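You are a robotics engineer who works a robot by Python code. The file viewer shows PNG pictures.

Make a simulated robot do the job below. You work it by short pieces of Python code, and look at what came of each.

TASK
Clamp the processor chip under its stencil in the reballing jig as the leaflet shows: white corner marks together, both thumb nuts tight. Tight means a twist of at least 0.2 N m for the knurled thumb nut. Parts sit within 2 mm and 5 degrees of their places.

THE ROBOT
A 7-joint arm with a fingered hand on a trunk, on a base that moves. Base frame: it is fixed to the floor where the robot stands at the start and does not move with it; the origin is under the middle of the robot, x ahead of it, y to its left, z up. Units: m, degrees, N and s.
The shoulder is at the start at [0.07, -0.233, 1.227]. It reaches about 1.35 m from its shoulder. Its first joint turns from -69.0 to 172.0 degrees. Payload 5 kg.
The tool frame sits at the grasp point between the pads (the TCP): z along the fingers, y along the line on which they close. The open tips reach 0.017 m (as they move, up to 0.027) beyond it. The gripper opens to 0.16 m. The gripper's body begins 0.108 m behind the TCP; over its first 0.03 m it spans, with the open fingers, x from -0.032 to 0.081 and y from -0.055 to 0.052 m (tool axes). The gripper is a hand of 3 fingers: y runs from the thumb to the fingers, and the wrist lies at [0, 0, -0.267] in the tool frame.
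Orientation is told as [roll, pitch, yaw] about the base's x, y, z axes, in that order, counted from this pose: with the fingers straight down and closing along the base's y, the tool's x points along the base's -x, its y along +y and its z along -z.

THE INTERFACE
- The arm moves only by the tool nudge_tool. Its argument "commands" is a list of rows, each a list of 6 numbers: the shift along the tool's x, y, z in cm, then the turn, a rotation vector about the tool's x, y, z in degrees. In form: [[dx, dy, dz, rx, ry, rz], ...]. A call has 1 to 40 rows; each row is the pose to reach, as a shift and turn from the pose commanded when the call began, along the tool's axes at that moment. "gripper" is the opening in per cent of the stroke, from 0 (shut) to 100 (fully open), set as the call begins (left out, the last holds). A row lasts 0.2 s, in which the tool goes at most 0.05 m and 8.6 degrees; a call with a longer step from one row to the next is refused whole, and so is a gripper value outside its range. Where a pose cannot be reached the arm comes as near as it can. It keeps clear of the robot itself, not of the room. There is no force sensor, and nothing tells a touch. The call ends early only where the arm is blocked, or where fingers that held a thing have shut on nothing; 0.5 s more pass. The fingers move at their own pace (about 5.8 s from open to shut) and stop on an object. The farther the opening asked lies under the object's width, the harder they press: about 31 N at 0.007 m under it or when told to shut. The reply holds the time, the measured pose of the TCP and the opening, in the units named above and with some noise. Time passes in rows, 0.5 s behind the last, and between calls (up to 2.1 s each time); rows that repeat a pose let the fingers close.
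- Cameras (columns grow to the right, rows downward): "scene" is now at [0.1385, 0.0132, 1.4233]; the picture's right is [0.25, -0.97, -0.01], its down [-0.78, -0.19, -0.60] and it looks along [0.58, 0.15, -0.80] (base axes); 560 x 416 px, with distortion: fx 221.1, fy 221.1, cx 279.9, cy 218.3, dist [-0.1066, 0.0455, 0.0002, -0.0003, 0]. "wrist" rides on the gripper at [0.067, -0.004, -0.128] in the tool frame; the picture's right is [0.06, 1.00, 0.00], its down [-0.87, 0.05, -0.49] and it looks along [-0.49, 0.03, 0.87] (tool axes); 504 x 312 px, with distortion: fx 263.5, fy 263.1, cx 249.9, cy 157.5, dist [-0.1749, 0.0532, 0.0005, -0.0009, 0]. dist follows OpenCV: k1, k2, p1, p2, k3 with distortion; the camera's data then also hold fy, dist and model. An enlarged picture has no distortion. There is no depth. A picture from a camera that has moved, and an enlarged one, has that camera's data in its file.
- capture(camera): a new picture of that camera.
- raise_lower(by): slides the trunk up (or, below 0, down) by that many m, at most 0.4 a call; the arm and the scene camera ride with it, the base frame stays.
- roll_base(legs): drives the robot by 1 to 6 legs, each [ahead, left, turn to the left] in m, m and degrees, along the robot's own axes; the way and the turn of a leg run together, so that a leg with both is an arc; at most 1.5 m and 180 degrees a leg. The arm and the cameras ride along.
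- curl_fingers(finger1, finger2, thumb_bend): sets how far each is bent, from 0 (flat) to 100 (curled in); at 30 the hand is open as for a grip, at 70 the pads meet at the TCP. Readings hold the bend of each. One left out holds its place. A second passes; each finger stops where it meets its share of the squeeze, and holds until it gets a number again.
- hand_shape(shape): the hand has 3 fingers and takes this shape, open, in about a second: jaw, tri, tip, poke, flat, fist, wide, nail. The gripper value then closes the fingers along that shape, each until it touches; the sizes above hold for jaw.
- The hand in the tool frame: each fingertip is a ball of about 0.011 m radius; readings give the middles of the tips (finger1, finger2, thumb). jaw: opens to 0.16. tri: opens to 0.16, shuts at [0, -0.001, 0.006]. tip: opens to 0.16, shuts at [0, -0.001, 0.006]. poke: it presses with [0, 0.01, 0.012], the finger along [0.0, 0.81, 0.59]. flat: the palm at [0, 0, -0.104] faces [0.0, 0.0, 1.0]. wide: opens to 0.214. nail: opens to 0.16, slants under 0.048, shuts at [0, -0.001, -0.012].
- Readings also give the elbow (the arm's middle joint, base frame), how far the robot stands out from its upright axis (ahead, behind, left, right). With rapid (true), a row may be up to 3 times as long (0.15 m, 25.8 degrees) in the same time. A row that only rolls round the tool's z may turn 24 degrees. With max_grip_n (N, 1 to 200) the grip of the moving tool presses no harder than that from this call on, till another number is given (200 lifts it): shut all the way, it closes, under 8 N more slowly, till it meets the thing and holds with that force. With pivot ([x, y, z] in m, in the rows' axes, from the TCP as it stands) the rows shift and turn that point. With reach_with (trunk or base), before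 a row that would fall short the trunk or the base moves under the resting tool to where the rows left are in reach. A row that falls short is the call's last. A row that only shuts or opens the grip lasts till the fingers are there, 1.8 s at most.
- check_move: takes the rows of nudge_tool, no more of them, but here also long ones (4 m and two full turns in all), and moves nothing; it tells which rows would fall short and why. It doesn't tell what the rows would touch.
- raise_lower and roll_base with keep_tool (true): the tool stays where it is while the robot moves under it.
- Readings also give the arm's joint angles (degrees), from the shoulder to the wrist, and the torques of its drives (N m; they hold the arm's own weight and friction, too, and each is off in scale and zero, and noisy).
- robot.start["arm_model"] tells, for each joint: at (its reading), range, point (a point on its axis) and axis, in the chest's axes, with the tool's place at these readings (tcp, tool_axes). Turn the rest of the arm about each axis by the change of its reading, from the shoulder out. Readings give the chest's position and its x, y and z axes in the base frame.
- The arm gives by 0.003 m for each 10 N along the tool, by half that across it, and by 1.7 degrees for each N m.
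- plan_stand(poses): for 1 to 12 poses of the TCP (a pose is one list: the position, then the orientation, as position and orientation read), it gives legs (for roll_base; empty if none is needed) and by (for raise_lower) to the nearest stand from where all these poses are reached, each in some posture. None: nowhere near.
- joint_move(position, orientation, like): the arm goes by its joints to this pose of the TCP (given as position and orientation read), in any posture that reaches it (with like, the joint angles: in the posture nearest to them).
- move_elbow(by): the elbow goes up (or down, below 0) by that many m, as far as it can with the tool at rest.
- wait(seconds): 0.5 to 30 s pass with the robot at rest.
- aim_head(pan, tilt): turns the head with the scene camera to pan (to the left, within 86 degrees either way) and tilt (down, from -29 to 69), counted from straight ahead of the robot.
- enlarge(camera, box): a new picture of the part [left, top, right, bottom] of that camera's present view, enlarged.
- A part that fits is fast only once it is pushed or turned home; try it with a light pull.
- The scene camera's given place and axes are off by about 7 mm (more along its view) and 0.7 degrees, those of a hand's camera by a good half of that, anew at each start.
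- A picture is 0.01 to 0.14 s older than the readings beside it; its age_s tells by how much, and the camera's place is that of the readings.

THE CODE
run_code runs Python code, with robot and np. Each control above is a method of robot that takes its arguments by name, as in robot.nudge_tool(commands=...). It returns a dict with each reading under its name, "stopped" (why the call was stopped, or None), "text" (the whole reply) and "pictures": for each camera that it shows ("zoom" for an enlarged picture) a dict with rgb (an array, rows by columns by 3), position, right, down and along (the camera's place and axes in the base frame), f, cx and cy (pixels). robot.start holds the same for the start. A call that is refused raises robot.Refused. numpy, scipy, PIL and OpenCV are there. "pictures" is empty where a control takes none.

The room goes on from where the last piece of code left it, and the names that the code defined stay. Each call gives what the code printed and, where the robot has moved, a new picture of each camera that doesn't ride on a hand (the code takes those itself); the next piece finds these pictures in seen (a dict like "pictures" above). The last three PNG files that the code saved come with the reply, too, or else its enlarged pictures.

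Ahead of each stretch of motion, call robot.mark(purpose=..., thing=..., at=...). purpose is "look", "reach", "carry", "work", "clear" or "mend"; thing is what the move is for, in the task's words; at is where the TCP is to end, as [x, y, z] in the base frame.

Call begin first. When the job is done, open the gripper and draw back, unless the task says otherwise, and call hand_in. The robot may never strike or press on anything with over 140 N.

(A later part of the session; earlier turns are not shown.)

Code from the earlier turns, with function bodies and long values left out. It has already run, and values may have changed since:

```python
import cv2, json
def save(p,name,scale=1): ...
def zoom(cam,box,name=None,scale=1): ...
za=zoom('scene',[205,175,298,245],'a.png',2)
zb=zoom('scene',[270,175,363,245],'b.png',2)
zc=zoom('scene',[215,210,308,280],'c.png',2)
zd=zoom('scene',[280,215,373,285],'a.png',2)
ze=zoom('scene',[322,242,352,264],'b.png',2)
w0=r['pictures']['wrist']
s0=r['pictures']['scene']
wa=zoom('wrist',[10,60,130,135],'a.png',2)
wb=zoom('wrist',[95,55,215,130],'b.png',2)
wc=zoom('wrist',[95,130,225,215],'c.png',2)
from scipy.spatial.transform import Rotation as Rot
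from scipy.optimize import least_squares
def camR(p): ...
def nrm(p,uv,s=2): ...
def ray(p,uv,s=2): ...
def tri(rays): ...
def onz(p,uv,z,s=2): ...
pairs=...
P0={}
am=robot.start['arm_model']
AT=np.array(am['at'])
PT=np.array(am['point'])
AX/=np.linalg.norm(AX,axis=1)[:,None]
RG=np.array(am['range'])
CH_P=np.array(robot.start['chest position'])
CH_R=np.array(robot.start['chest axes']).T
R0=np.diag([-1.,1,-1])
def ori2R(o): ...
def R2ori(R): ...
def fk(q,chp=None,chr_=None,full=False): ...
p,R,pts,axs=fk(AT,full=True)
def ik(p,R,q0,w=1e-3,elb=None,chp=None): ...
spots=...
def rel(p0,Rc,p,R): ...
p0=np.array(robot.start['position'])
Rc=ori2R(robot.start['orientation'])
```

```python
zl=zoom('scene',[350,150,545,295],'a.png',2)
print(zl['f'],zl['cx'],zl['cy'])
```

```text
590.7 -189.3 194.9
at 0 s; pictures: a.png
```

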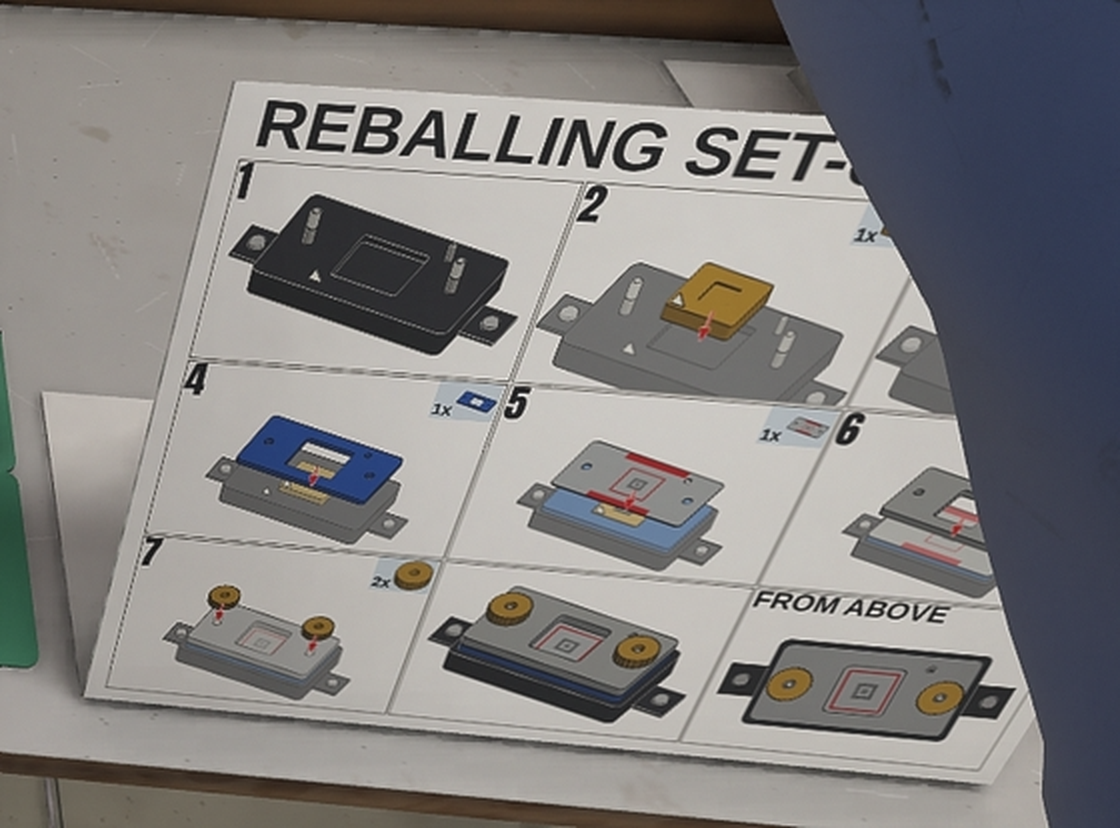

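```python
A=onz(zl,(84,697),0.858);B=onz(zl,(992,785),0.858);C=onz(zl,(41,392),0.858);print(A,B,C,np.degrees(np.arctan2(*(C-A)[[1,0]])))
uu=(B-A)/np.linalg.norm(B-A)
for uv in ((234,81),(160,380)):
    o,d=ray(zl,uv);T=o+d*((A-o)@uu)/(d@uu);print(T,np.degrees(np.arctan2(T[2]-A[2],np.linalg.norm((T-A)[:2]))))
zh=zoom('scene',[0,20,170,200],'a.png',2)
```

```text
[ 0.4173 -0.1502  0.858 ] [ 0.4772 -0.5679  0.858 ] [ 0.6056 -0.1217  0.858 ] 8.601077640432168
[ 0.5689 -0.1285  1.1167] 59.36084749317883
[ 0.5044 -0.1377  1.0041] 58.933912088388375
at 0 s; pictures: a.png
```

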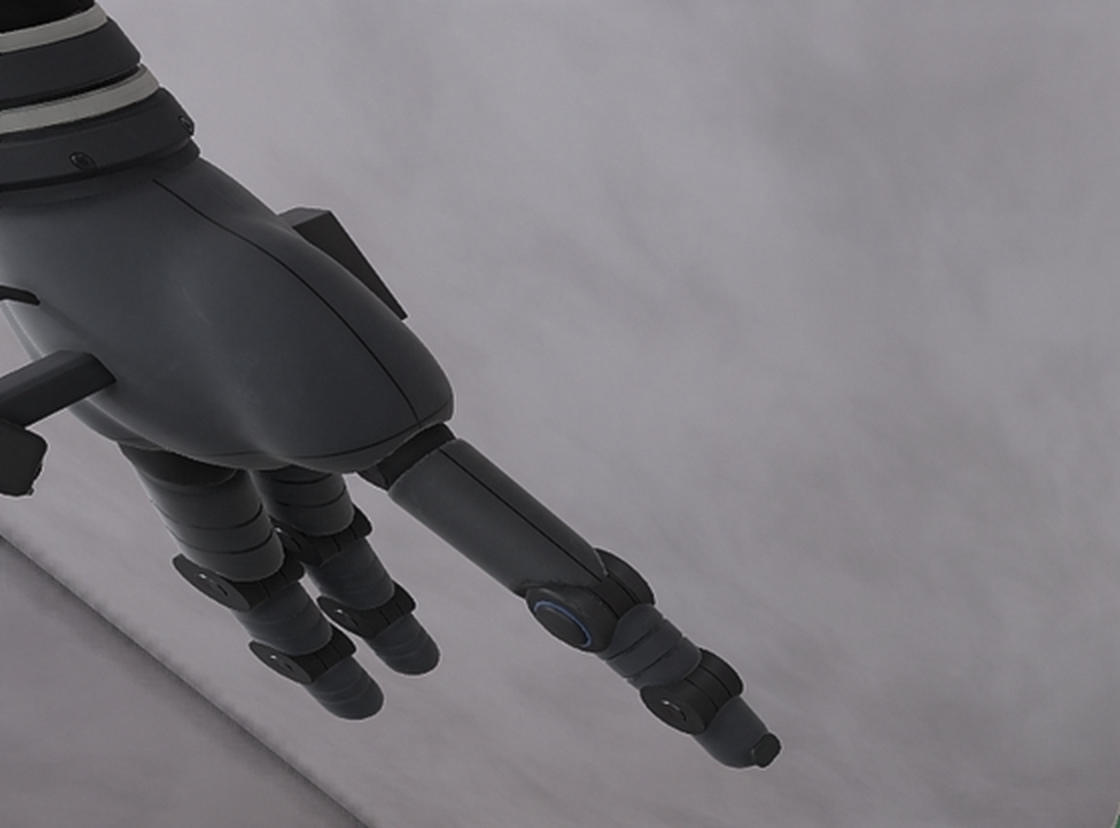

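```python
from scipy.interpolate import PchipInterpolator
# commanded pose, tracked by me
CMD={'p':np.array([0.3616,0.4219,1.1571]),'R':ori2R([0,0,0]),'yaw':0.}
LOG=[]
def show(r,keys=('time','position','orientation','opening','fingertips','joint angles','joint torques','elbow','stopped')):
    print('; '.join(f"{k}={r.get(k)}" for k in keys))
def send(poses,quiet=False,**kw):
    rows=[rel(CMD['p'],CMD['R'],p,ori2R(o)) for p,o in poses]
    r=robot.nudge_tool(commands=[[float(x) for x in row] for row in rows],**kw)
    CMD['p']=np.array(poses[-1][0],float);CMD['R']=ori2R(poses[-1][1]);CMD['yaw']=poses[-1][1][2];CMD['rp']=list(poses[-1][1][:2])
    LOG.append((CMD['p'].copy(),list(poses[-1][1]),{k:v for k,v in r.items() if k!='pictures'}))
    if not quiet: print('cmd',CMD['p'],np.round(poses[-1][1],2));show(r)
    if r['stopped']: print('STOPPED',r['text'])
    return r
def path(way,v=0.035,w=7.5,ramp=2,nmin=2):
    # way: list of (x,y,z,yaw); smooth curve through them, eased at both ends
    W=np.array([[*CMD['p'],CMD['yaw']]]+[list(x) for x in way],float)
    cost=lambda D:np.maximum(np.linalg.norm(D[:,:3],axis=1)/v,np.abs(D[:,3])/w)+1e-9
    s=np.r_[0,np.cumsum(cost(np.diff(W,axis=0)))]
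    Dn=PchipInterpolator(s,W)(np.linspace(0,s[-1],600));sd=np.r_[0,np.cumsum(cost(np.diff(Dn,axis=0)))]
    n=nmin
    while True:
        k=np.arange(n);sp=np.minimum(1,np.minimum(k+1,n-k)/(ramp+1))
        if sp.sum()>=sd[-1]:break
        n+=1
    t=np.cumsum(sp)/sp.sum()*sd[-1]
    Q=np.array([np.interp(t,sd,Dn[:,i]) for i in range(4)]).T
    return [(q[:3],[0,0,q[3]]) for q in Q]
def go(way,v=0.035,w=7.5,ramp=2,hold=0,**kw):
    ps=path(way,v,w,ramp);ps+=[ps[-1]]*hold
    for i in range(0,len(ps),40):
        r=send(ps[i:i+40],**kw)
        if r['stopped']:break
    return r
def cap(cam,name=None,scale=2):
    p=robot.capture(camera=cam)['pictures'][cam]
    if name: save(p,name,scale)
    return p
# nominal mount of the wrist camera (tool frame), from the start picture
MT=np.array([0.067,-0.004,-0.128]);MR=R0.T@camR(w0)
def toolpose(p):
    R=camR(p)@MR.T;return np.array(p['position'])-R@MT,R
robot.mark(purpose='reach',thing='gold chip insert of the jig',at=[0.657,-0.047,0.866])
r=robot.hand_shape(shape='nail');show(r)
r=go([(0.53,0.13,1.04,52)],v=0.04,gripper=28)
print(r['pictures'].keys())
w1=cap('wrist','a.png');p,R=toolpose(w1);print(p,R2ori(R))
```

```text
time=0.9; position=[0.3623, 0.4213, 1.1589]; orientation=[0.2, 0.2, -0.1]; opening=0.1601; fingertips=[[0.0147, 0.0901, 0.0068], [-0.0145, 0.0897, 0.0074], [-0.0007, -0.0922, 0.0053]]; joint angles=[125.5, -22.1, -78.9, 94.2, -83.8, 32.0, 121.3]; joint torques=[32.98, 25.37, 13.04, -11.34, -0.38, -0.02, -0.11]; elbow=[0.4768, 0.0126, 1.5282]; stopped=None
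cmd [0.53 0.13 1.04] [ 0.  0. 52.]
time=4.2; position=[0.5297, 0.1293, 1.0411]; orientation=[0.2, 0.0, 51.9]; opening=0.047; fingertips=[[0.0158, 0.0334, -0.0121], [-0.0148, 0.0333, -0.0118], [0.0001, -0.0352, -0.0128]]; joint angles=[126.4, 7.6, -104.9, 120.4, -63.1, 26.0, 62.3]; joint torques=[41.54, 8.83, 11.1, -10.84, -0.51, 0.05, -0.09]; elbow=[0.5283, -0.272, 1.5538]; stopped=None
dict_keys([])
[0.5294 0.1306 1.039 ] [ 0.2109 -0.0725 51.8732]
at 4 s; pictures: scene, a.png
```

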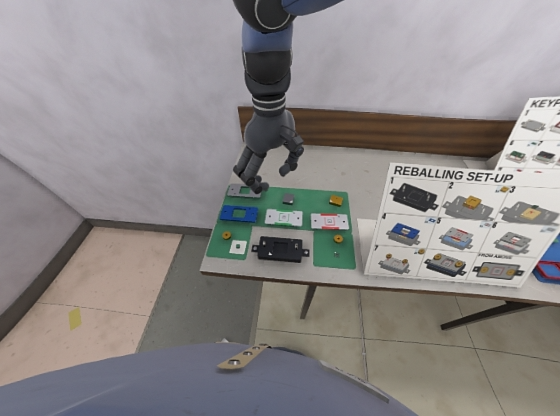

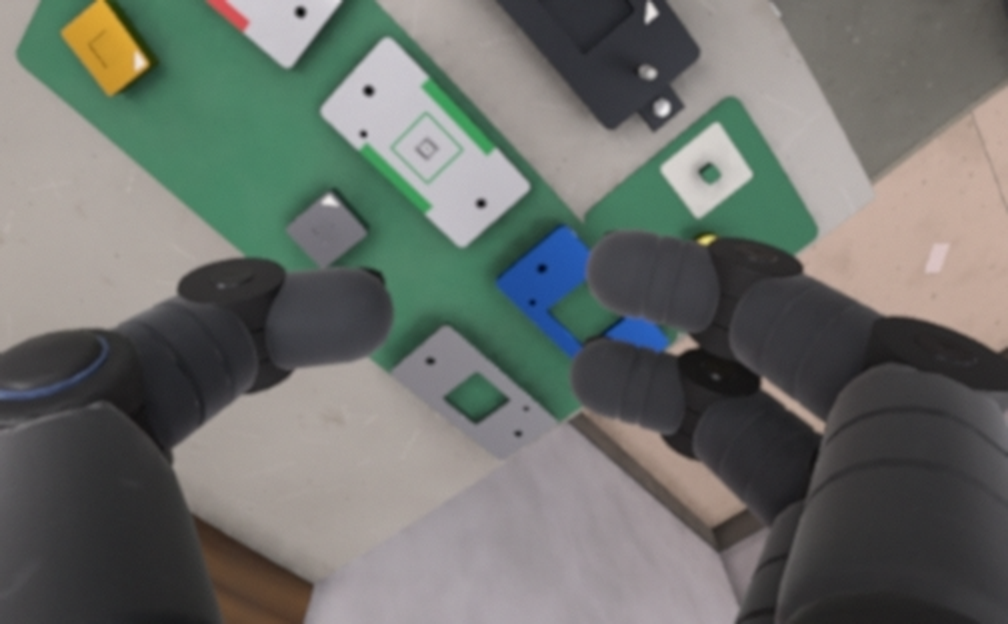

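```python
a=zoom('scene',[495,180,560,230],'a.png',2)
h1=zoom('scene',[225,140,318,210],'b.png',2)
hw1=zoom('wrist',[150,100,370,235],'c.png',2)
```

```text
at 4 s; pictures: a.png, b.png, c.png
```

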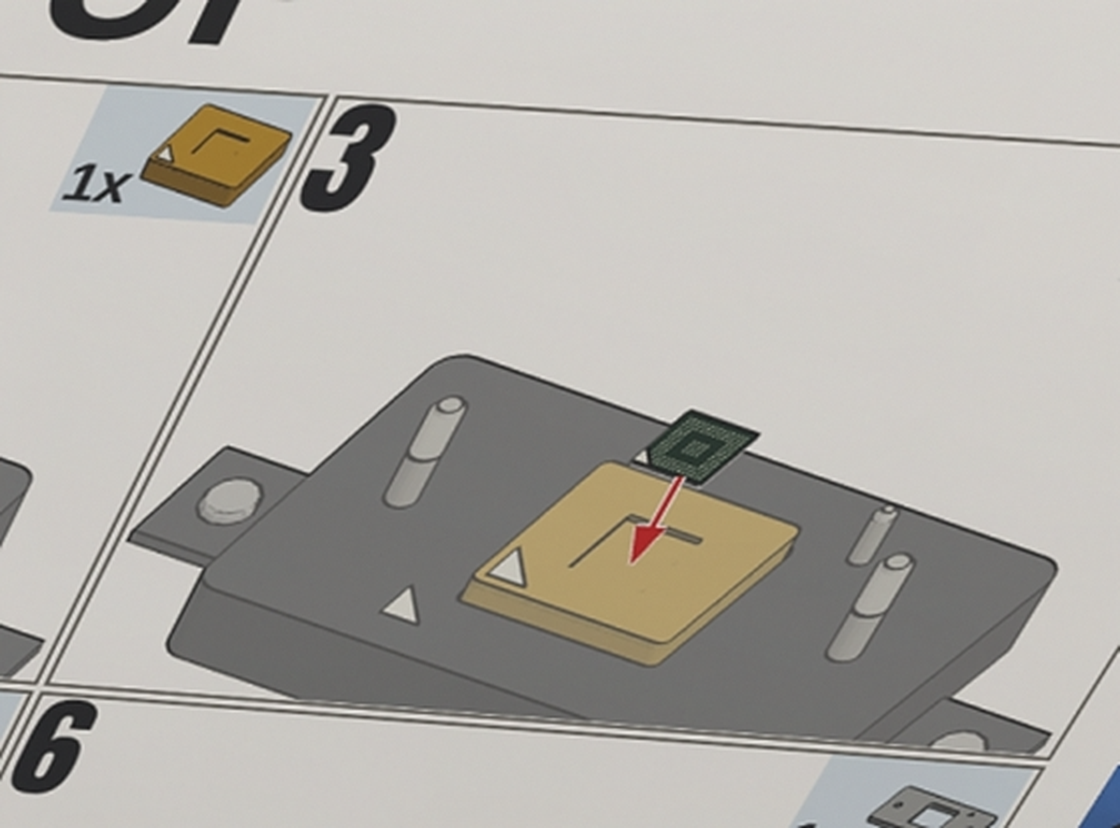

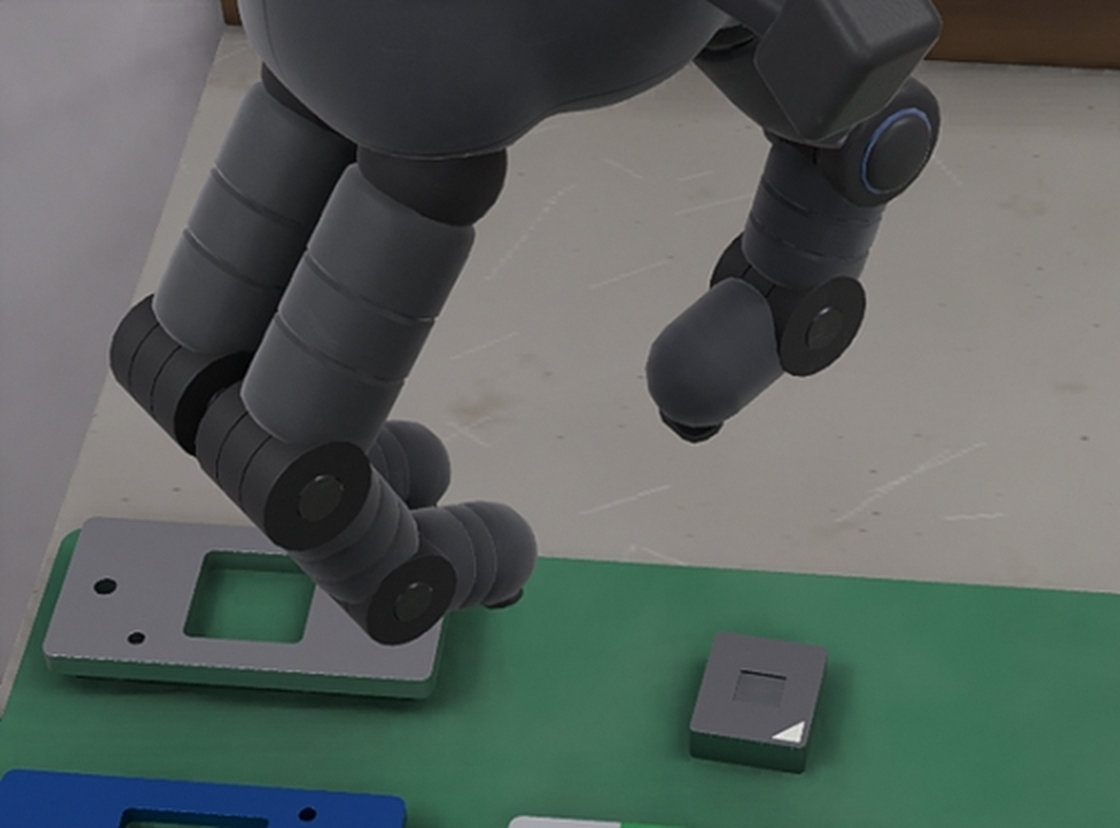

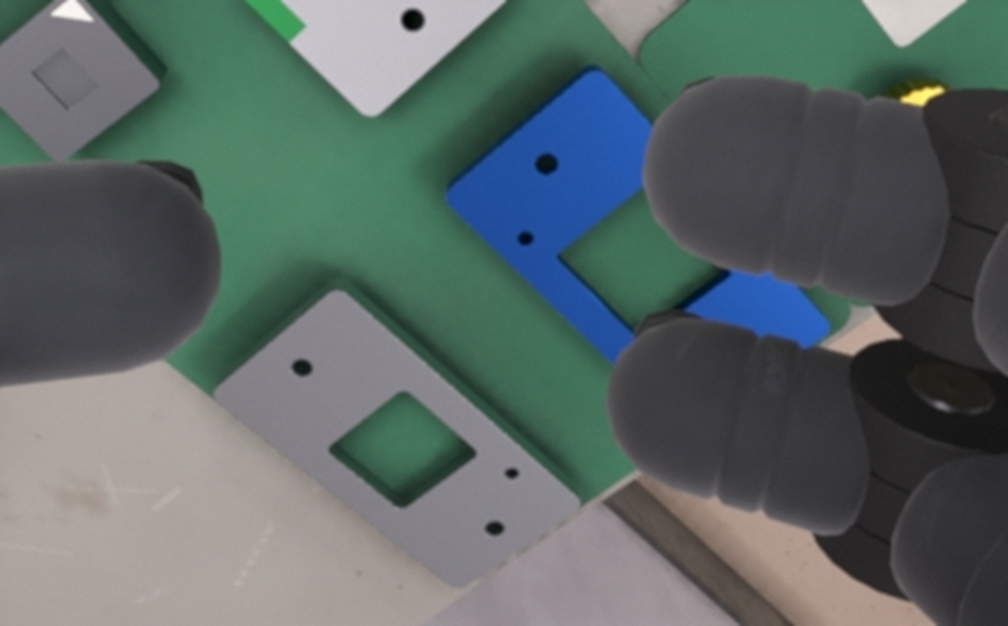

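```python
from scipy import ndimage as ndi
CAL={'wrist':np.zeros(6),'scene':np.zeros(6)}
SZ={'wrist':(504,312),'scene':(560,416)}
def which(p): return 'wrist' if p['rgb'].shape[1]<=504 and abs(p['position'][0]-0.1385)>0.05 else 'scene'
def cpose(p,cal=None):
    c=(cal or CAL)[which(p)]
    if '_R' not in p: p['_R']=camR(p)
    R=p['_R'];return np.array(p['position'])+R@c[:3],R@Rot.from_rotvec(c[3:]).as_matrix()
def ray(p,uv,s=2):
    o,R=cpose(p);d=R@nrm(p,uv,s);return o,d/np.linalg.norm(d)
def proj(p,X,cal=None):
    o,R=cpose(p,cal);Y=(np.asarray(X,float)-o)@R;x=Y[...,0]/Y[...,2];y=Y[...,1]/Y[...,2]
    if 'dist' in p:
        k1,k2,p1,p2,k3=p['dist'];r2=x*x+y*y;g=1+k1*r2+k2*r2*r2
        x,y=x*g+2*p1*x*y+p2*(r2+2*x*x),y*g+p1*(r2+2*y*y)+2*p2*x*y
    return np.stack([p['f']*x+p['cx'],p.get('fy',p['f'])*y+p['cy']],-1)
def zoomat(cam,X,k=6,name=None,full=None,scale=2):
    full=full or cap(cam);u,v=proj(full,X);W,H=SZ[cam];w,h=W/k,H/k
    if not(2<u<W-2 and 2<v<H-2): return None
    l=int(np.clip(u-w/2,0,W-w));t=int(np.clip(v-h/2,0,H-h))
    return zoom(cam,[l,t,int(l+w),int(t+h)],name,scale)
def hole(p,X,rad,search=2.5):
    # centre of a dark round hole near X: edge points by steepest gradient, ellipse fit
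    g=p['rgb'].astype(float).max(2);uv=proj(p,X);o,R=cpose(p);rp=rad*p['f']/((np.array(X)-o)@R[:,2])
    G=ndi.gaussian_filter(g,rp*.6)/ (ndi.gaussian_filter(g,rp*1.6)+5)
    yy,xx=np.mgrid[:g.shape[0],:g.shape[1]];G[(xx-uv[0])**2+(yy-uv[1])**2>(rp*search)**2]=9
    y,x=np.unravel_index(G.argmin(),G.shape)
    if G.min()>0.8: return None
    c=np.array([x,y],float);gs=ndi.gaussian_filter(g,.7)
    for it in range(2):
        E=[]
        for a in np.linspace(0,2*np.pi,48,endpoint=False):
            t=np.arange(.3*rp,1.7*rp,.2);d=np.array([np.cos(a),np.sin(a)]);q=c+t[:,None]*d
            val=ndi.map_coordinates(gs,[q[:,1],q[:,0]],order=1,mode='nearest');gr=ndi.gaussian_filter1d(val,3,order=1,mode='nearest');E.append(q[gr.argmax()])
        E=np.array(E,np.float32);el=cv2.fitEllipse(E);c=np.array(el[0])
    th=np.radians(el[2]);Q=(E-c)@np.array([[np.cos(th),-np.sin(th)],[np.sin(th),np.cos(th)]]);res=np.std(np.hypot(Q[:,0]/el[1][0]*2,Q[:,1]/el[1][1]*2))
    if res>0.05 or min(c)<rp*1.3 or c[0]>g.shape[1]-rp*1.3 or c[1]>g.shape[0]-rp*1.3: return None
    return c
PTS={k:P0[k].copy() for k in('blueL','blueR','blueP','greyL','greyR','greyP','grnL','nutL')}
PTS.update(grnR=onz(zb,(345,512),.8687),grnP=onz(zb,(299,450),.8687),redL=onz(zb,(546,540),.8687),redR=onz(zb,(883,551),.8687),redP=onz(zb,(822,490),.8687),nutR=onz(zd,(695,272),.8716))
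OBS=[]
def observe(cam,names,tag,search=2.5):
    full=cap(cam);got=[]
    for k in names:
        z=zoomat(cam,PTS[k],6 if cam=='scene' else 5,full=full)
        if z is None: continue
        c=hole(z,PTS[k],0.0024 if k.endswith('P') else 0.0034,search)
        if c is None: continue
        OBS.append((tag,k,z,c));got.append((k,(c-proj(z,PTS[k])).round(1).tolist()))
    print(tag,got)
observe('wrist',list(PTS),'w1')
observe('scene',[k for k in PTS if k!='greyR'],'s1')
for z,ks in ((wb,['nutL']),(wc,['blueL','blueR','blueP','greyL','greyR','greyP','grnL']),(za,['blueL','blueR','blueP','greyL','greyR','greyP','grnL','nutL']),(zb,['grnR','grnP','redL','redR','redP','nutR'])):
    for k in ks:
        c=hole(z,PTS[k],0.0024 if k.endswith('P') else 0.0034)
        if c is not None: OBS.append((which(z)[0]+'0',k,z,c))
        else: print('miss',k)
print(cap('scene')['position'],cap('scene')['along'])
g1=zoomat('wrist',[0.657,-0.047,0.868],4,'a.png')
j1=zoomat('wrist',P0['studL'],3,'b.png')
t1=zoom('scene',[275,165,297,181],'c.png',2)
```

```text
w1 [('blueR', [-42.3, 8.0]), ('greyR', [-39.3, 3.4]), ('grnL', [-39.8, 10.0]), ('grnR', [-44.1, 19.5])]
s1 [('blueL', [-1.2, 4.9]), ('blueR', [-1.5, 4.4]), ('blueP', [-1.3, 4.3]), ('greyL', [-1.1, 4.6]), ('greyP', [-0.9, 4.5]), ('grnL', [-1.2, 4.3]), ('nutL', [-2.4, 4.9]), ('grnR', [0.3, -0.4]), ('grnP', [-0.1, 0.1]), ('redL', [0.1, 0.1]), ('redR', [0.1, -0.0]), ('redP', [-0.1, 0.1]), ('nutR', [0.3, 0.3])]
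[0.1395 0.0101 1.4239] [ 0.5779  0.1538 -0.8015]
at 4 s; pictures: a.png, b.png, c.png
```

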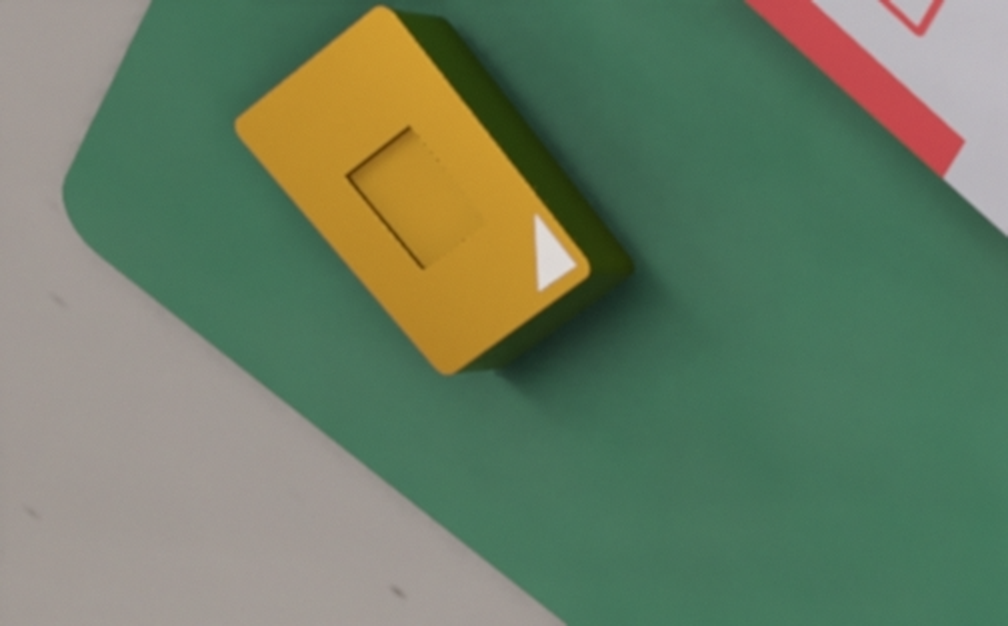

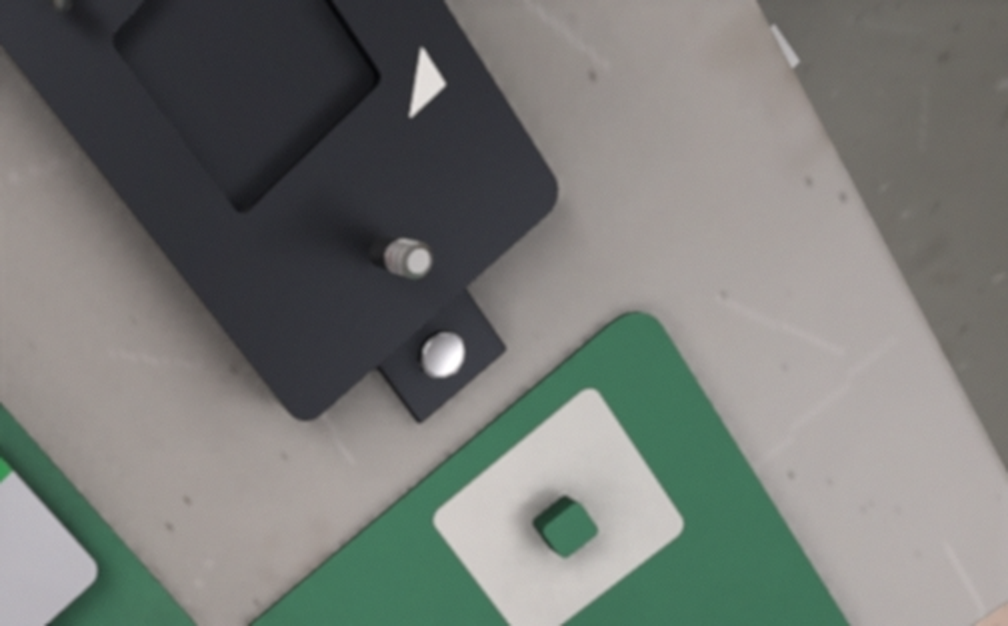

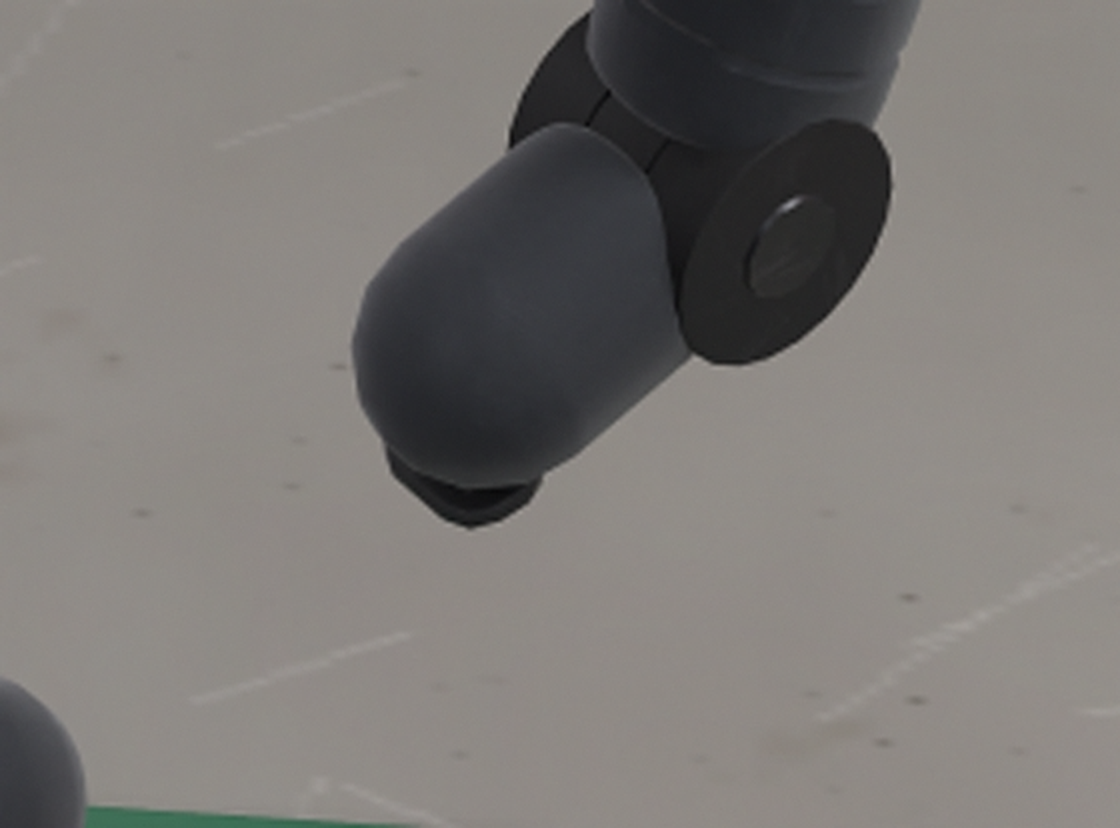

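```python
def addobs(tag,k,z,UV,s=2):
    OBS.append((tag,k,z,(np.array(UV,float)+.5)/s-.5))
def bundle(verbose=True):
    names=sorted({o[1] for o in OBS});ix={k:i for i,k in enumerate(names)}
    def f(x):
        cal={'wrist':x[:6],'scene':x[6:12]};X=x[12:].reshape(-1,3);e=[]
        for tag,k,z,c in OBS:
            dep=(X[ix[k]]-z['position'])@z['along']
            sig=np.hypot(0.4,0.00008*z['f']/dep)*(2 if tag.endswith('m') else 1)
            e+=list((proj(z,X[ix[k]],cal)-c)/sig)
        return np.r_[e,x[:3]/.003,x[3:6]/.005,x[6:9]/.006,x[9:12]/.01,(X-np.array([PTS[k] for k in names])).ravel()/.05]
    x0=np.r_[CAL['wrist'],CAL['scene'],np.array([PTS[k] for k in names]).ravel()]
    s=least_squares(f,x0,x_scale=1e-3,loss='soft_l1',f_scale=2);CAL['wrist']=s.x[:6];CAL['scene']=s.x[6:12]
    sd=np.sqrt(np.diag(np.linalg.inv(s.jac.T@s.jac)))
    for k in names: PTS[k]=s.x[12+3*ix[k]:15+3*ix[k]]
    print('wrist',s.x[:6]*1e3,sd[:6]*1e3);print('scene',s.x[6:12]*1e3,sd[6:12]*1e3,'rms',np.sqrt(np.mean(s.fun[:2*len(OBS)]**2)))
    if verbose:
        for k in names: print(k,PTS[k],(sd[12+3*ix[k]:15+3*ix[k]]*1e3).round(1),[(o[0],round(float(np.hypot(*s.fun[2*i:2*i+2])),1)) for i,o in enumerate(OBS) if o[1]==k])
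OBS[:]=[o for o in OBS if o[0]!='w1']
observe('wrist',['blueR','blueP','greyL','greyR','greyP','grnL','grnR','grnP','redL'],'w1',search=6)
for k,uv in dict(studL=(417,261),tri_c=(447,83),tri_r=(422,45),tri_t=(409,120),post=(569,529),spot=(791,475),spot2=(723,294),spot3=None).items():
    PTS[k]=P0[k].copy();addobs('s0m',k,*pairs[k][0]);addobs('w0m',k,*pairs[k][1])
    if uv: addobs('w1m',k,j1,uv)
for k in('studR','pin'):
    PTS[k]=P0[k].copy();addobs('s0m',k,*pairs[k][0]);addobs('w0m',k,*pairs[k][1])
for k,a_,b_ in(('gt_c',(718,318),(577,266)),('gt_r',(748,324),(536,213)),('gt_t',(726,295),(539,293))):
    PTS[k]=onz(zb,a_,0.869);addobs('s0m',k,zb,a_);addobs('w1m',k,g1,b_)
bundle()
```

```text
w1 [('blueR', [-42.4, 8.1]), ('blueP', [-41.3, 6.7]), ('greyL', [-38.6, 1.8]), ('greyR', [-39.3, 3.4]), ('greyP', [-39.8, 2.4]), ('grnL', [-39.8, 10.0]), ('grnR', [-44.2, 19.5]), ('grnP', [-43.1, 18.2])]
wrist [ 3.6134  0.4393 -0.0233  1.0059  5.1868 -0.6488] [1.8247 2.1826 2.4524 2.7701 2.5976 3.5169]
scene [ 0.69   -2.973   1.0906  0.5124  1.1582  2.4542] [2.9514 2.9491 3.1911 2.919  3.0277 3.8706] rms 0.35460190810324
blueL [0.5285 0.2953 0.8666] [1.2 1.1 3.1] [('s1', 0.5), ('w0', 0.3), ('s0', 0.8)]
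blueP [0.5596 0.2226 0.8667] [1.2 1.2 3. ] [('s1', 0.3), ('w0', 0.0), ('s0', 0.5), ('w1', 0.2)]
blueR [0.5417 0.2058 0.8667] [1.3 1.3 3. ] [('s1', 0.5), ('w0', 0.1), ('s0', 0.5), ('w1', 0.3)]
greyL [0.6282 0.3101 0.8685] [0.9 0.8 3.1] [('s1', 1.1), ('w0', 0.3), ('s0', 0.4), ('w1', 0.5)]
greyP [0.6103 0.2932 0.8686] [0.9 0.9 3.1] [('s1', 0.5), ('w0', 0.2), ('s0', 0.2), ('w1', 0.3)]
greyR [0.6414 0.2204 0.8687] [1. 1. 3.] [('w0', 0.2), ('s0', 0.4), ('w1', 0.3)]
grnL [0.5498 0.151  0.8619] [1.4 1.4 2.9] [('s1', 0.5), ('w0', 0.4), ('s0', 0.6), ('w1', 0.3)]
grnP [0.5808 0.0783 0.8618] [1.6 1.6 2.9] [('s1', 0.1), ('s0', 0.1), ('w1', 0.1)]
grnR [0.5629 0.0614 0.862 ] [1.6 1.7 2.9] [('s1', 0.2), ('s0', 0.2), ('w1', 0.1)]
gt_c [ 0.6557 -0.0297  0.864 ] [2.1 1.9 3.3] [('s0m', 0.7), ('w1m', 0.4)]
gt_r [ 0.6546 -0.0379  0.8644] [2.1 1.9 3.3] [('s0m', 0.4), ('w1m', 0.2)]
gt_t [ 0.6638 -0.0306  0.8649] [2.1 1.9 3.3] [('s0m', 0.4), ('w1m', 0.2)]
nutL [0.4479 0.2583 0.8658] [1.4 1.4 3. ] [('s1', 0.2), ('w0', 0.0), ('s0', 0.3)]
nutR [ 0.5097 -0.069   0.8737] [21.3  5.1 31.7] [('s1', 0.4), ('s0', 0.4)]
pin [0.4668 0.0613 0.8848] [1.8 1.9 2.9] [('s0m', 0.2), ('w0m', 0.2)]
post [0.424  0.2134 0.8604] [1.6 1.6 3. ] [('s0m', 2.2), ('w0m', 1.4), ('w1m', 0.4)]
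redL [0.5631 0.0068 0.8662] [24.3  1.9 32.1] [('s1', 0.1), ('s0', 0.1)]
redP [ 0.5944 -0.063   0.8704] [25.6  4.6 31.2] [('s1', 0.1), ('s0', 0.1)]
redR [ 0.58   -0.081   0.8676] [24.8  5.6 31.4] [('s1', 0.1), ('s0', 0.1)]
spot [0.3732 0.2354 0.8508] [1.7 1.7 3.1] [('s0m', 0.4), ('w0m', 0.3), ('w1m', 0.6)]
spot2 [0.3731 0.1882 0.8508] [1.8 1.8 3. ] [('s0m', 0.2), ('w0m', 0.2), ('w1m', 0.2)]
spot3 [0.3985 0.0846 0.8508] [1.9 2.  3. ] [('s0m', 0.1), ('w0m', 0.1)]
studL [0.4355 0.134  0.897 ] [1.7 1.7 2.9] [('s0m', 0.2), ('w0m', 0.3), ('w1m', 0.4)]
studR [0.4488 0.0445 0.897 ] [1.9 2.  2.9] [('s0m', 0.2), ('w0m', 0.2)]
tri_c [0.412  0.1146 0.8707] [1.8 1.9 2.9] [('s0m', 0.4), ('w0m', 1.0), ('w1m', 0.6)]
tri_r [0.4132 0.1063 0.8712] [1.8 1.9 2.9] [('s0m', 0.4), ('w0m', 0.5), ('w1m', 0.2)]
tri_t [0.4206 0.1158 0.871 ] [1.8 1.8 2.9] [('s0m', 1.1), ('w0m', 0.6), ('w1m', 0.8)]
at 4 s; pictures: 069_zoom.png, 070_zoom.png, 071_zoom.png
```

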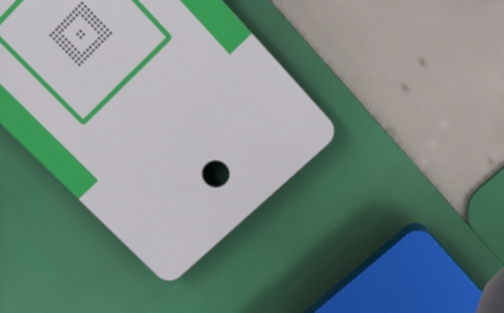

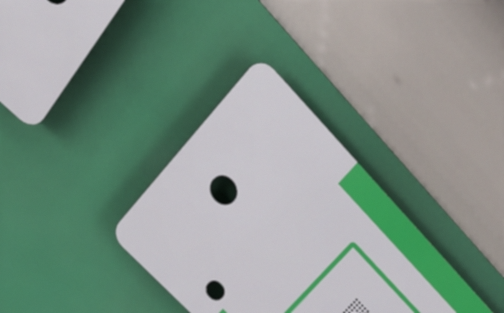

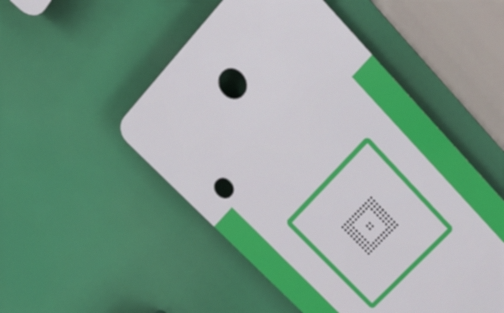

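```python
def edge_search(p,uv,n,rng,sig=0.8,pol=None):
    key='_g%.1f'%sig
    if key not in p: p[key]=ndi.gaussian_filter(p['rgb'].astype(float),(sig,sig,0))
    t=np.arange(-rng,rng+.01,.25);q=uv[:,None,:]+t[None,:,None]*n[:,None,:]
    tang=np.stack([-n[:,1],n[:,0]],1)[:,None,:]
    val=sum(np.stack([ndi.map_coordinates(p[key][...,c],[(q+o*tang)[...,1],(q+o*tang)[...,0]],order=1,mode='nearest') for c in range(3)],-1) for o in(-1,0,1))/3
    gr=ndi.gaussian_filter1d(val,2.5,axis=1,order=1,mode='nearest')*4
    g=np.linalg.norm(gr,axis=2) if pol is None else gr@np.array(pol,float)
    i=g.argmax(1);H,W=p['rgb'].shape[:2];e=q[np.arange(len(uv)),i]
    ok=(i>1)&(i<len(t)-2)&(e[:,0]>2)&(e[:,0]<W-3)&(e[:,1]>2)&(e[:,1]<H-3)&(g.max(1)>1.5)
    return e,ok
def rect(w,h,z=0,m=0.003,n=14,sides='NFLR',c=(0,0)):
    # local frame: x = away (v), y = left; w is the length along y, h along x
    P=[];T=[]
    for s in sides:
        if s in 'NF':
            for y in np.linspace(-w/2+m,w/2-m,n): P.append([c[0]+(h/2 if s=='F' else -h/2),c[1]+y,z]);T.append([1 if s=='F' else -1,0,0])
        else:
            for x in np.linspace(-h/2+m,h/2-m,n): P.append([c[0]+x,c[1]+(w/2 if s=='L' else -w/2),z]);T.append([0,1 if s=='L' else -1,0])
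    return np.array(P),np.array(T,float)
def circ(c,r,n=24):
    a=np.linspace(0,2*np.pi,n,endpoint=False);N=np.stack([np.cos(a),np.sin(a),0*a],1);return np.array(c)+r*N,N
def cat(*m): return np.vstack([a for a,b in m]),np.vstack([b for a,b in m])
def place(d,PN):
    R=Rot.from_euler('xyz',[d.get('rx',0),d.get('ry',0),d['yaw']],degrees=True).as_matrix()
    return PN[0]@R.T+[d['x'],d['y'],d['z']],PN[1]@R.T
def imgn(p,P,N):
    uv=proj(p,P);T=np.cross([0,0,1],N);t=proj(p,P+1e-4*T)-uv;n=np.stack([t[:,1],-t[:,0]],1);n/=np.linalg.norm(n,axis=1)[:,None]
    n*=np.sign(((proj(p,P+1e-4*N)-uv)*n).sum(1))[:,None];return uv,n
def fit(views,d,free,rngs=(8,4,2.5),name=None,quiet=False):
    # views: (picture, model(d)->points,normals, polarity)
    d=dict(d)
    for rng in rngs:
        E=[]
        for p,model,pol in views:
            uv,n=imgn(p,*place(d,model(d)));e,ok=edge_search(p,uv,n,rng,pol=pol);E.append((e,ok,n))
        def f(x):
            dd=dict(d);dd.update(zip(free,x))
            return np.concatenate([((proj(p,place(dd,model(dd))[0])-e)*n).sum(1)[ok] for (p,model,pol),(e,ok,n) in zip(views,E)])
        s=least_squares(f,[d[k] for k in free],x_scale=[1 if k in('yaw','rx','ry') else 1e-3 for k in free],loss='cauchy',f_scale=max(.6,rng/5));d.update(zip(free,s.x))
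    if not quiet: print({k:round(float(v),4) for k,v in d.items()},'med res',np.median(np.abs(s.fun)).round(2),'n',len(s.fun))
    if name: overlay([(p,place(d,m(d))[0]) for p,m,_ in views],name)
    return d
def overlay(items,name,sc=2):
    ims={}
    for p,P in items:
        if id(p) not in ims: ims[id(p)]=cv2.resize(p['rgb'],None,fx=sc,fy=sc,interpolation=cv2.INTER_CUBIC)
        for u,v in proj(p,np.array(P).reshape(-1,3)):
            if abs(u)<5000 and abs(v)<5000: cv2.circle(ims[id(p)],(int(round(((u+.5)*sc-.5)*8)),int(round(((v+.5)*sc-.5)*8))),10,(255,0,255),-1,cv2.LINE_AA,3)
    L=list(ims.values());H=max(i.shape[0] for i in L)
    save(np.hstack([np.pad(i,((0,H-i.shape[0]),(0,0),(0,0))) for i in L]),name)
gs1=zoomat('scene',[0.668,-0.048,0.864],8)
c=np.mean([onz(zb,uv,0.8644) for uv in [(738,237),(875,271),(850,357),(706,321)]],0)
top=lambda d:rect(d['w'],d['h'])
GOLD=fit([(g1,top,(-1,0,0)),(gs1,top,(-1,0,0))],dict(x=c[0],y=c[1],z=c[2],yaw=-6,w=.04,h=.034),['x','y','z','yaw','w','h'])
GOLD=fit([(g1,lambda d:rect(d['w'],d['h'],-d['t'],sides='NL'),(0,0,1)),(gs1,lambda d:rect(d['w'],d['h'],-d['t'],sides='N'),(0,0,1))],dict(GOLD,t=.012),['t'])
M=cat(top(GOLD),rect(GOLD['w'],GOLD['h'],-GOLD['t'],sides='NL'),rect(.015,.015,m=0,n=4))
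overlay([(g1,place(GOLD,M)[0]),(gs1,place(GOLD,M)[0])],'a.png')
def ballpts(p,C,r=0.011,n=40):
    o,R=cpose(p);d=np.array(C)-o;D=np.linalg.norm(d);d/=D;a=np.cross(R[:,1],d);a/=np.linalg.norm(a);b=np.cross(d,a);t=np.linspace(0,2*np.pi,n,endpoint=False)
    return C-d*r*r/D+r*np.sqrt(1-r*r/D/D)*(np.cos(t)[:,None]*a+np.sin(t)[:,None]*b)
rd=LOG[-1][2];Tp=np.array(rd['position']);TR=ori2R(rd['orientation']);tips=Tp+np.array(rd['fingertips'])@TR.T
overlay([(z,ballpts(z,C)) for z in(hw1,h1) for C in tips],'b.png')
```

```text
{'x': 0.6682, 'y': -0.0496, 'z': 0.8649, 'yaw': -6.92, 'w': 0.0404, 'h': 0.0345} med res 0.01 n 112
{'x': 0.6682, 'y': -0.0496, 'z': 0.8649, 'yaw': -6.92, 'w': 0.0404, 'h': 0.0345, 't': 0.0117} med res 0.27 n 42
at 4 s; pictures: none, as the robot has not moved
```

View /workdir/runs/start0/a.png

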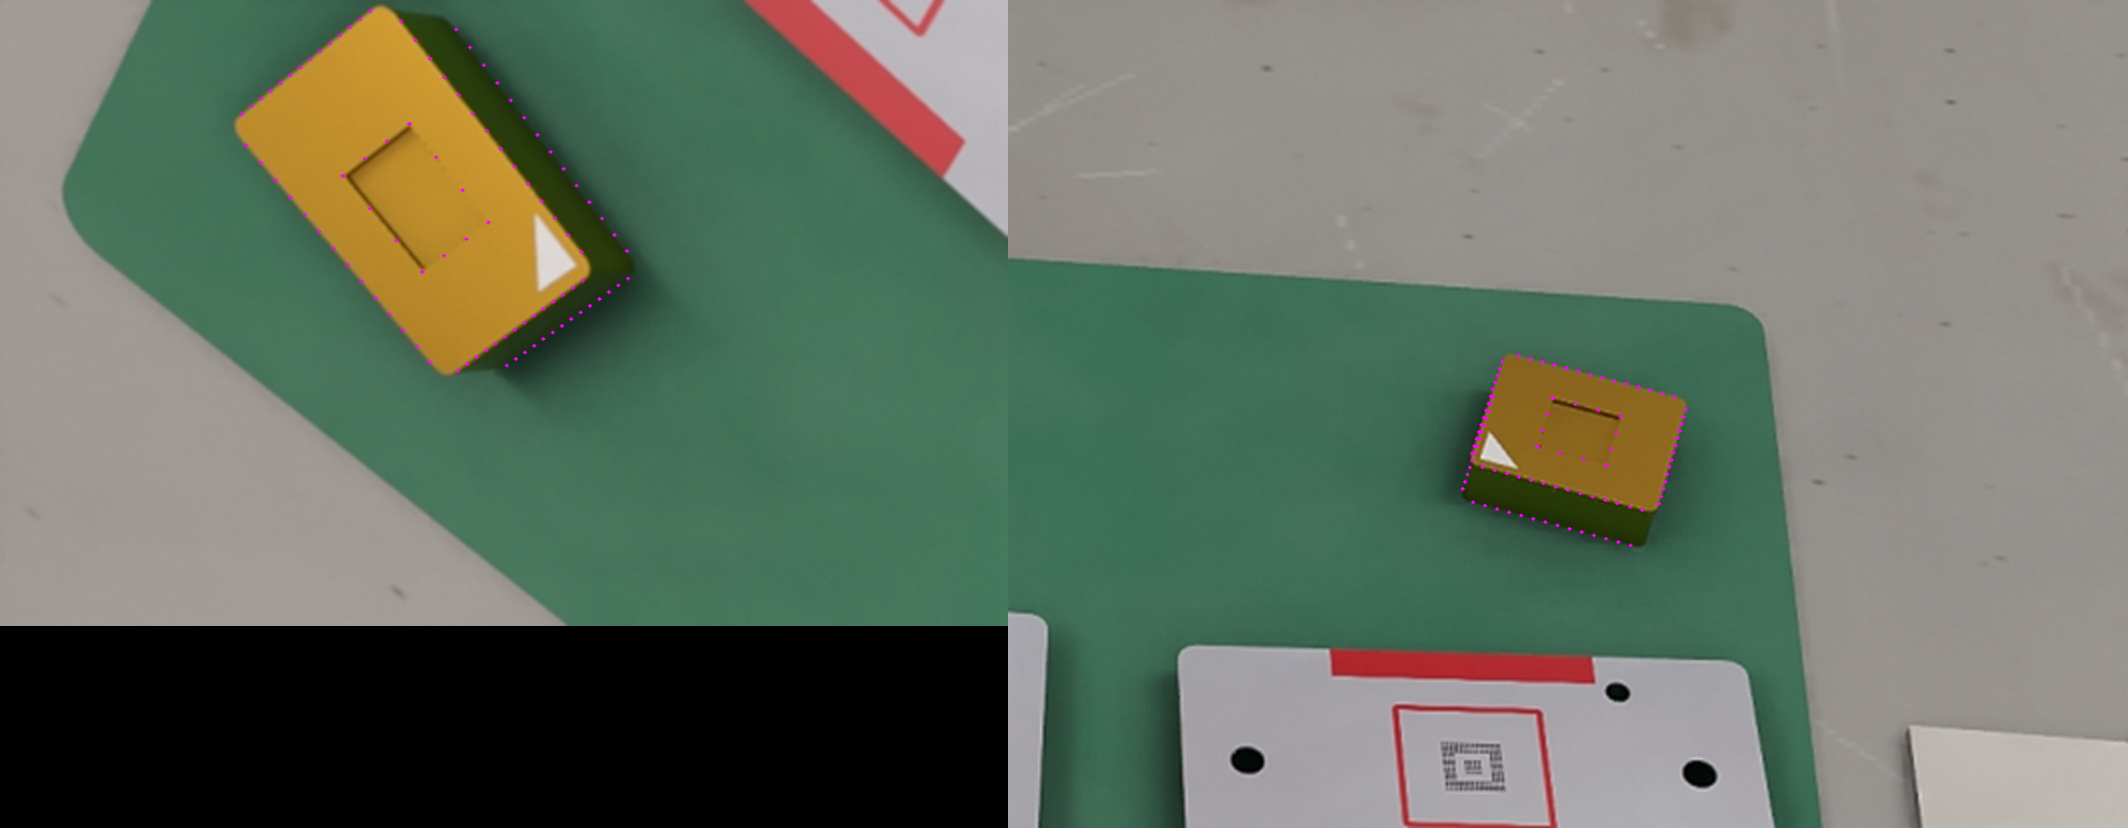

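View /workdir/runs/start0/b.png

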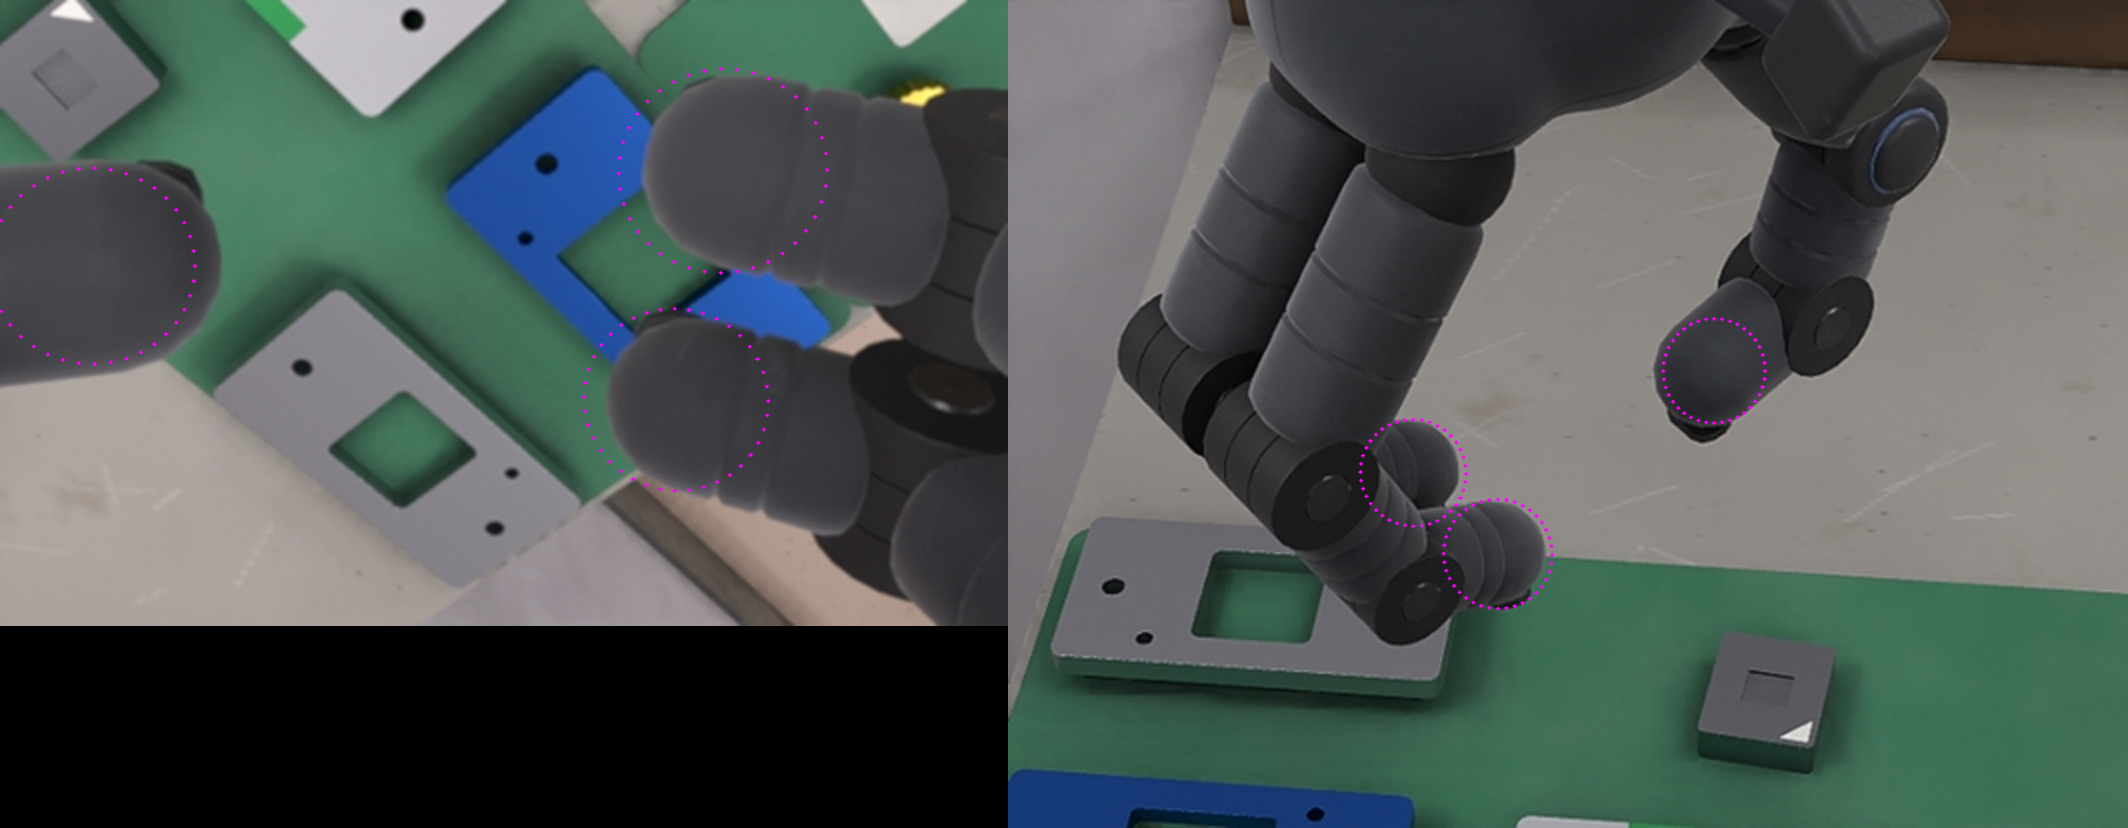

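```python
def fitball(views,C,r=0.011,free_r=True):
    # views: (picture, (a0,a1) range of outline angles in the picture, degrees)
    x=np.r_[C,r]
    for rng in (16,6,3):
        E=[]
        for p,(a0,a1) in views:
            uv=proj(p,ballpts(p,x[:3],x[3],72));n=uv-uv.mean(0);n/=np.linalg.norm(n,axis=1)[:,None];ang=np.degrees(np.arctan2(n[:,1],n[:,0]))
            e,ok=edge_search(p,uv,n,rng if which(p)=='wrist' else max(3,rng/2));ok&=((ang-a0)%360)<=((a1-a0)%360);E.append((e,ok,n))
        f=lambda y:np.concatenate([((proj(p,ballpts(p,y[:3],y[3],72))-e)*n).sum(1)[ok] for (p,_),(e,ok,n) in zip(views,E)]+[[(y[3]-r)*(1 if free_r else 1e6)]])
        s=least_squares(f,x,x_scale=1e-3,loss='cauchy',f_scale=max(.7,rng/5));x=s.x
    return x,np.median(np.abs(s.fun))
tp,tR=toolpose(hw1);BL=[]
for C,a_,b_ in zip(tips+TR@[0,.002,0],((110,230),(100,210),(-20,90)),((-90,30),(-90,30),(130,230))):
    x,res=fitball([(hw1,a_),(h1,b_)],C);BL.append(x);print(x,'in camera-tool frame',(x[:3]-tp)@tR,res)
print(tips)
overlay([(z,ballpts(z,x[:3],x[3])) for z in(hw1,h1) for x in BL],'a.png')
js=zoomat('scene',[0.442,0.089,0.875],8,'b.png')
nw=zoom('wrist',[160,120,220,157],'c.png',2)
```

```text
[0.4919 0.1376 1.0552 0.0103] in camera-tool frame [ 0.0176  0.0339 -0.0161] 0.16236641891866424
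[0.5102 0.1614 1.0557 0.0103] in camera-tool frame [-0.0124  0.0342 -0.0165] 0.2688177014134313
[0.5551 0.1071 1.0552 0.0126] in camera-tool frame [ 0.0026 -0.0346 -0.0163] 0.29599886094514233
[[0.4937 0.1374 1.0533]
 [0.5127 0.1615 1.053 ]
 [0.5574 0.1075 1.0538]]
at 4 s; pictures: b.png, c.png
```

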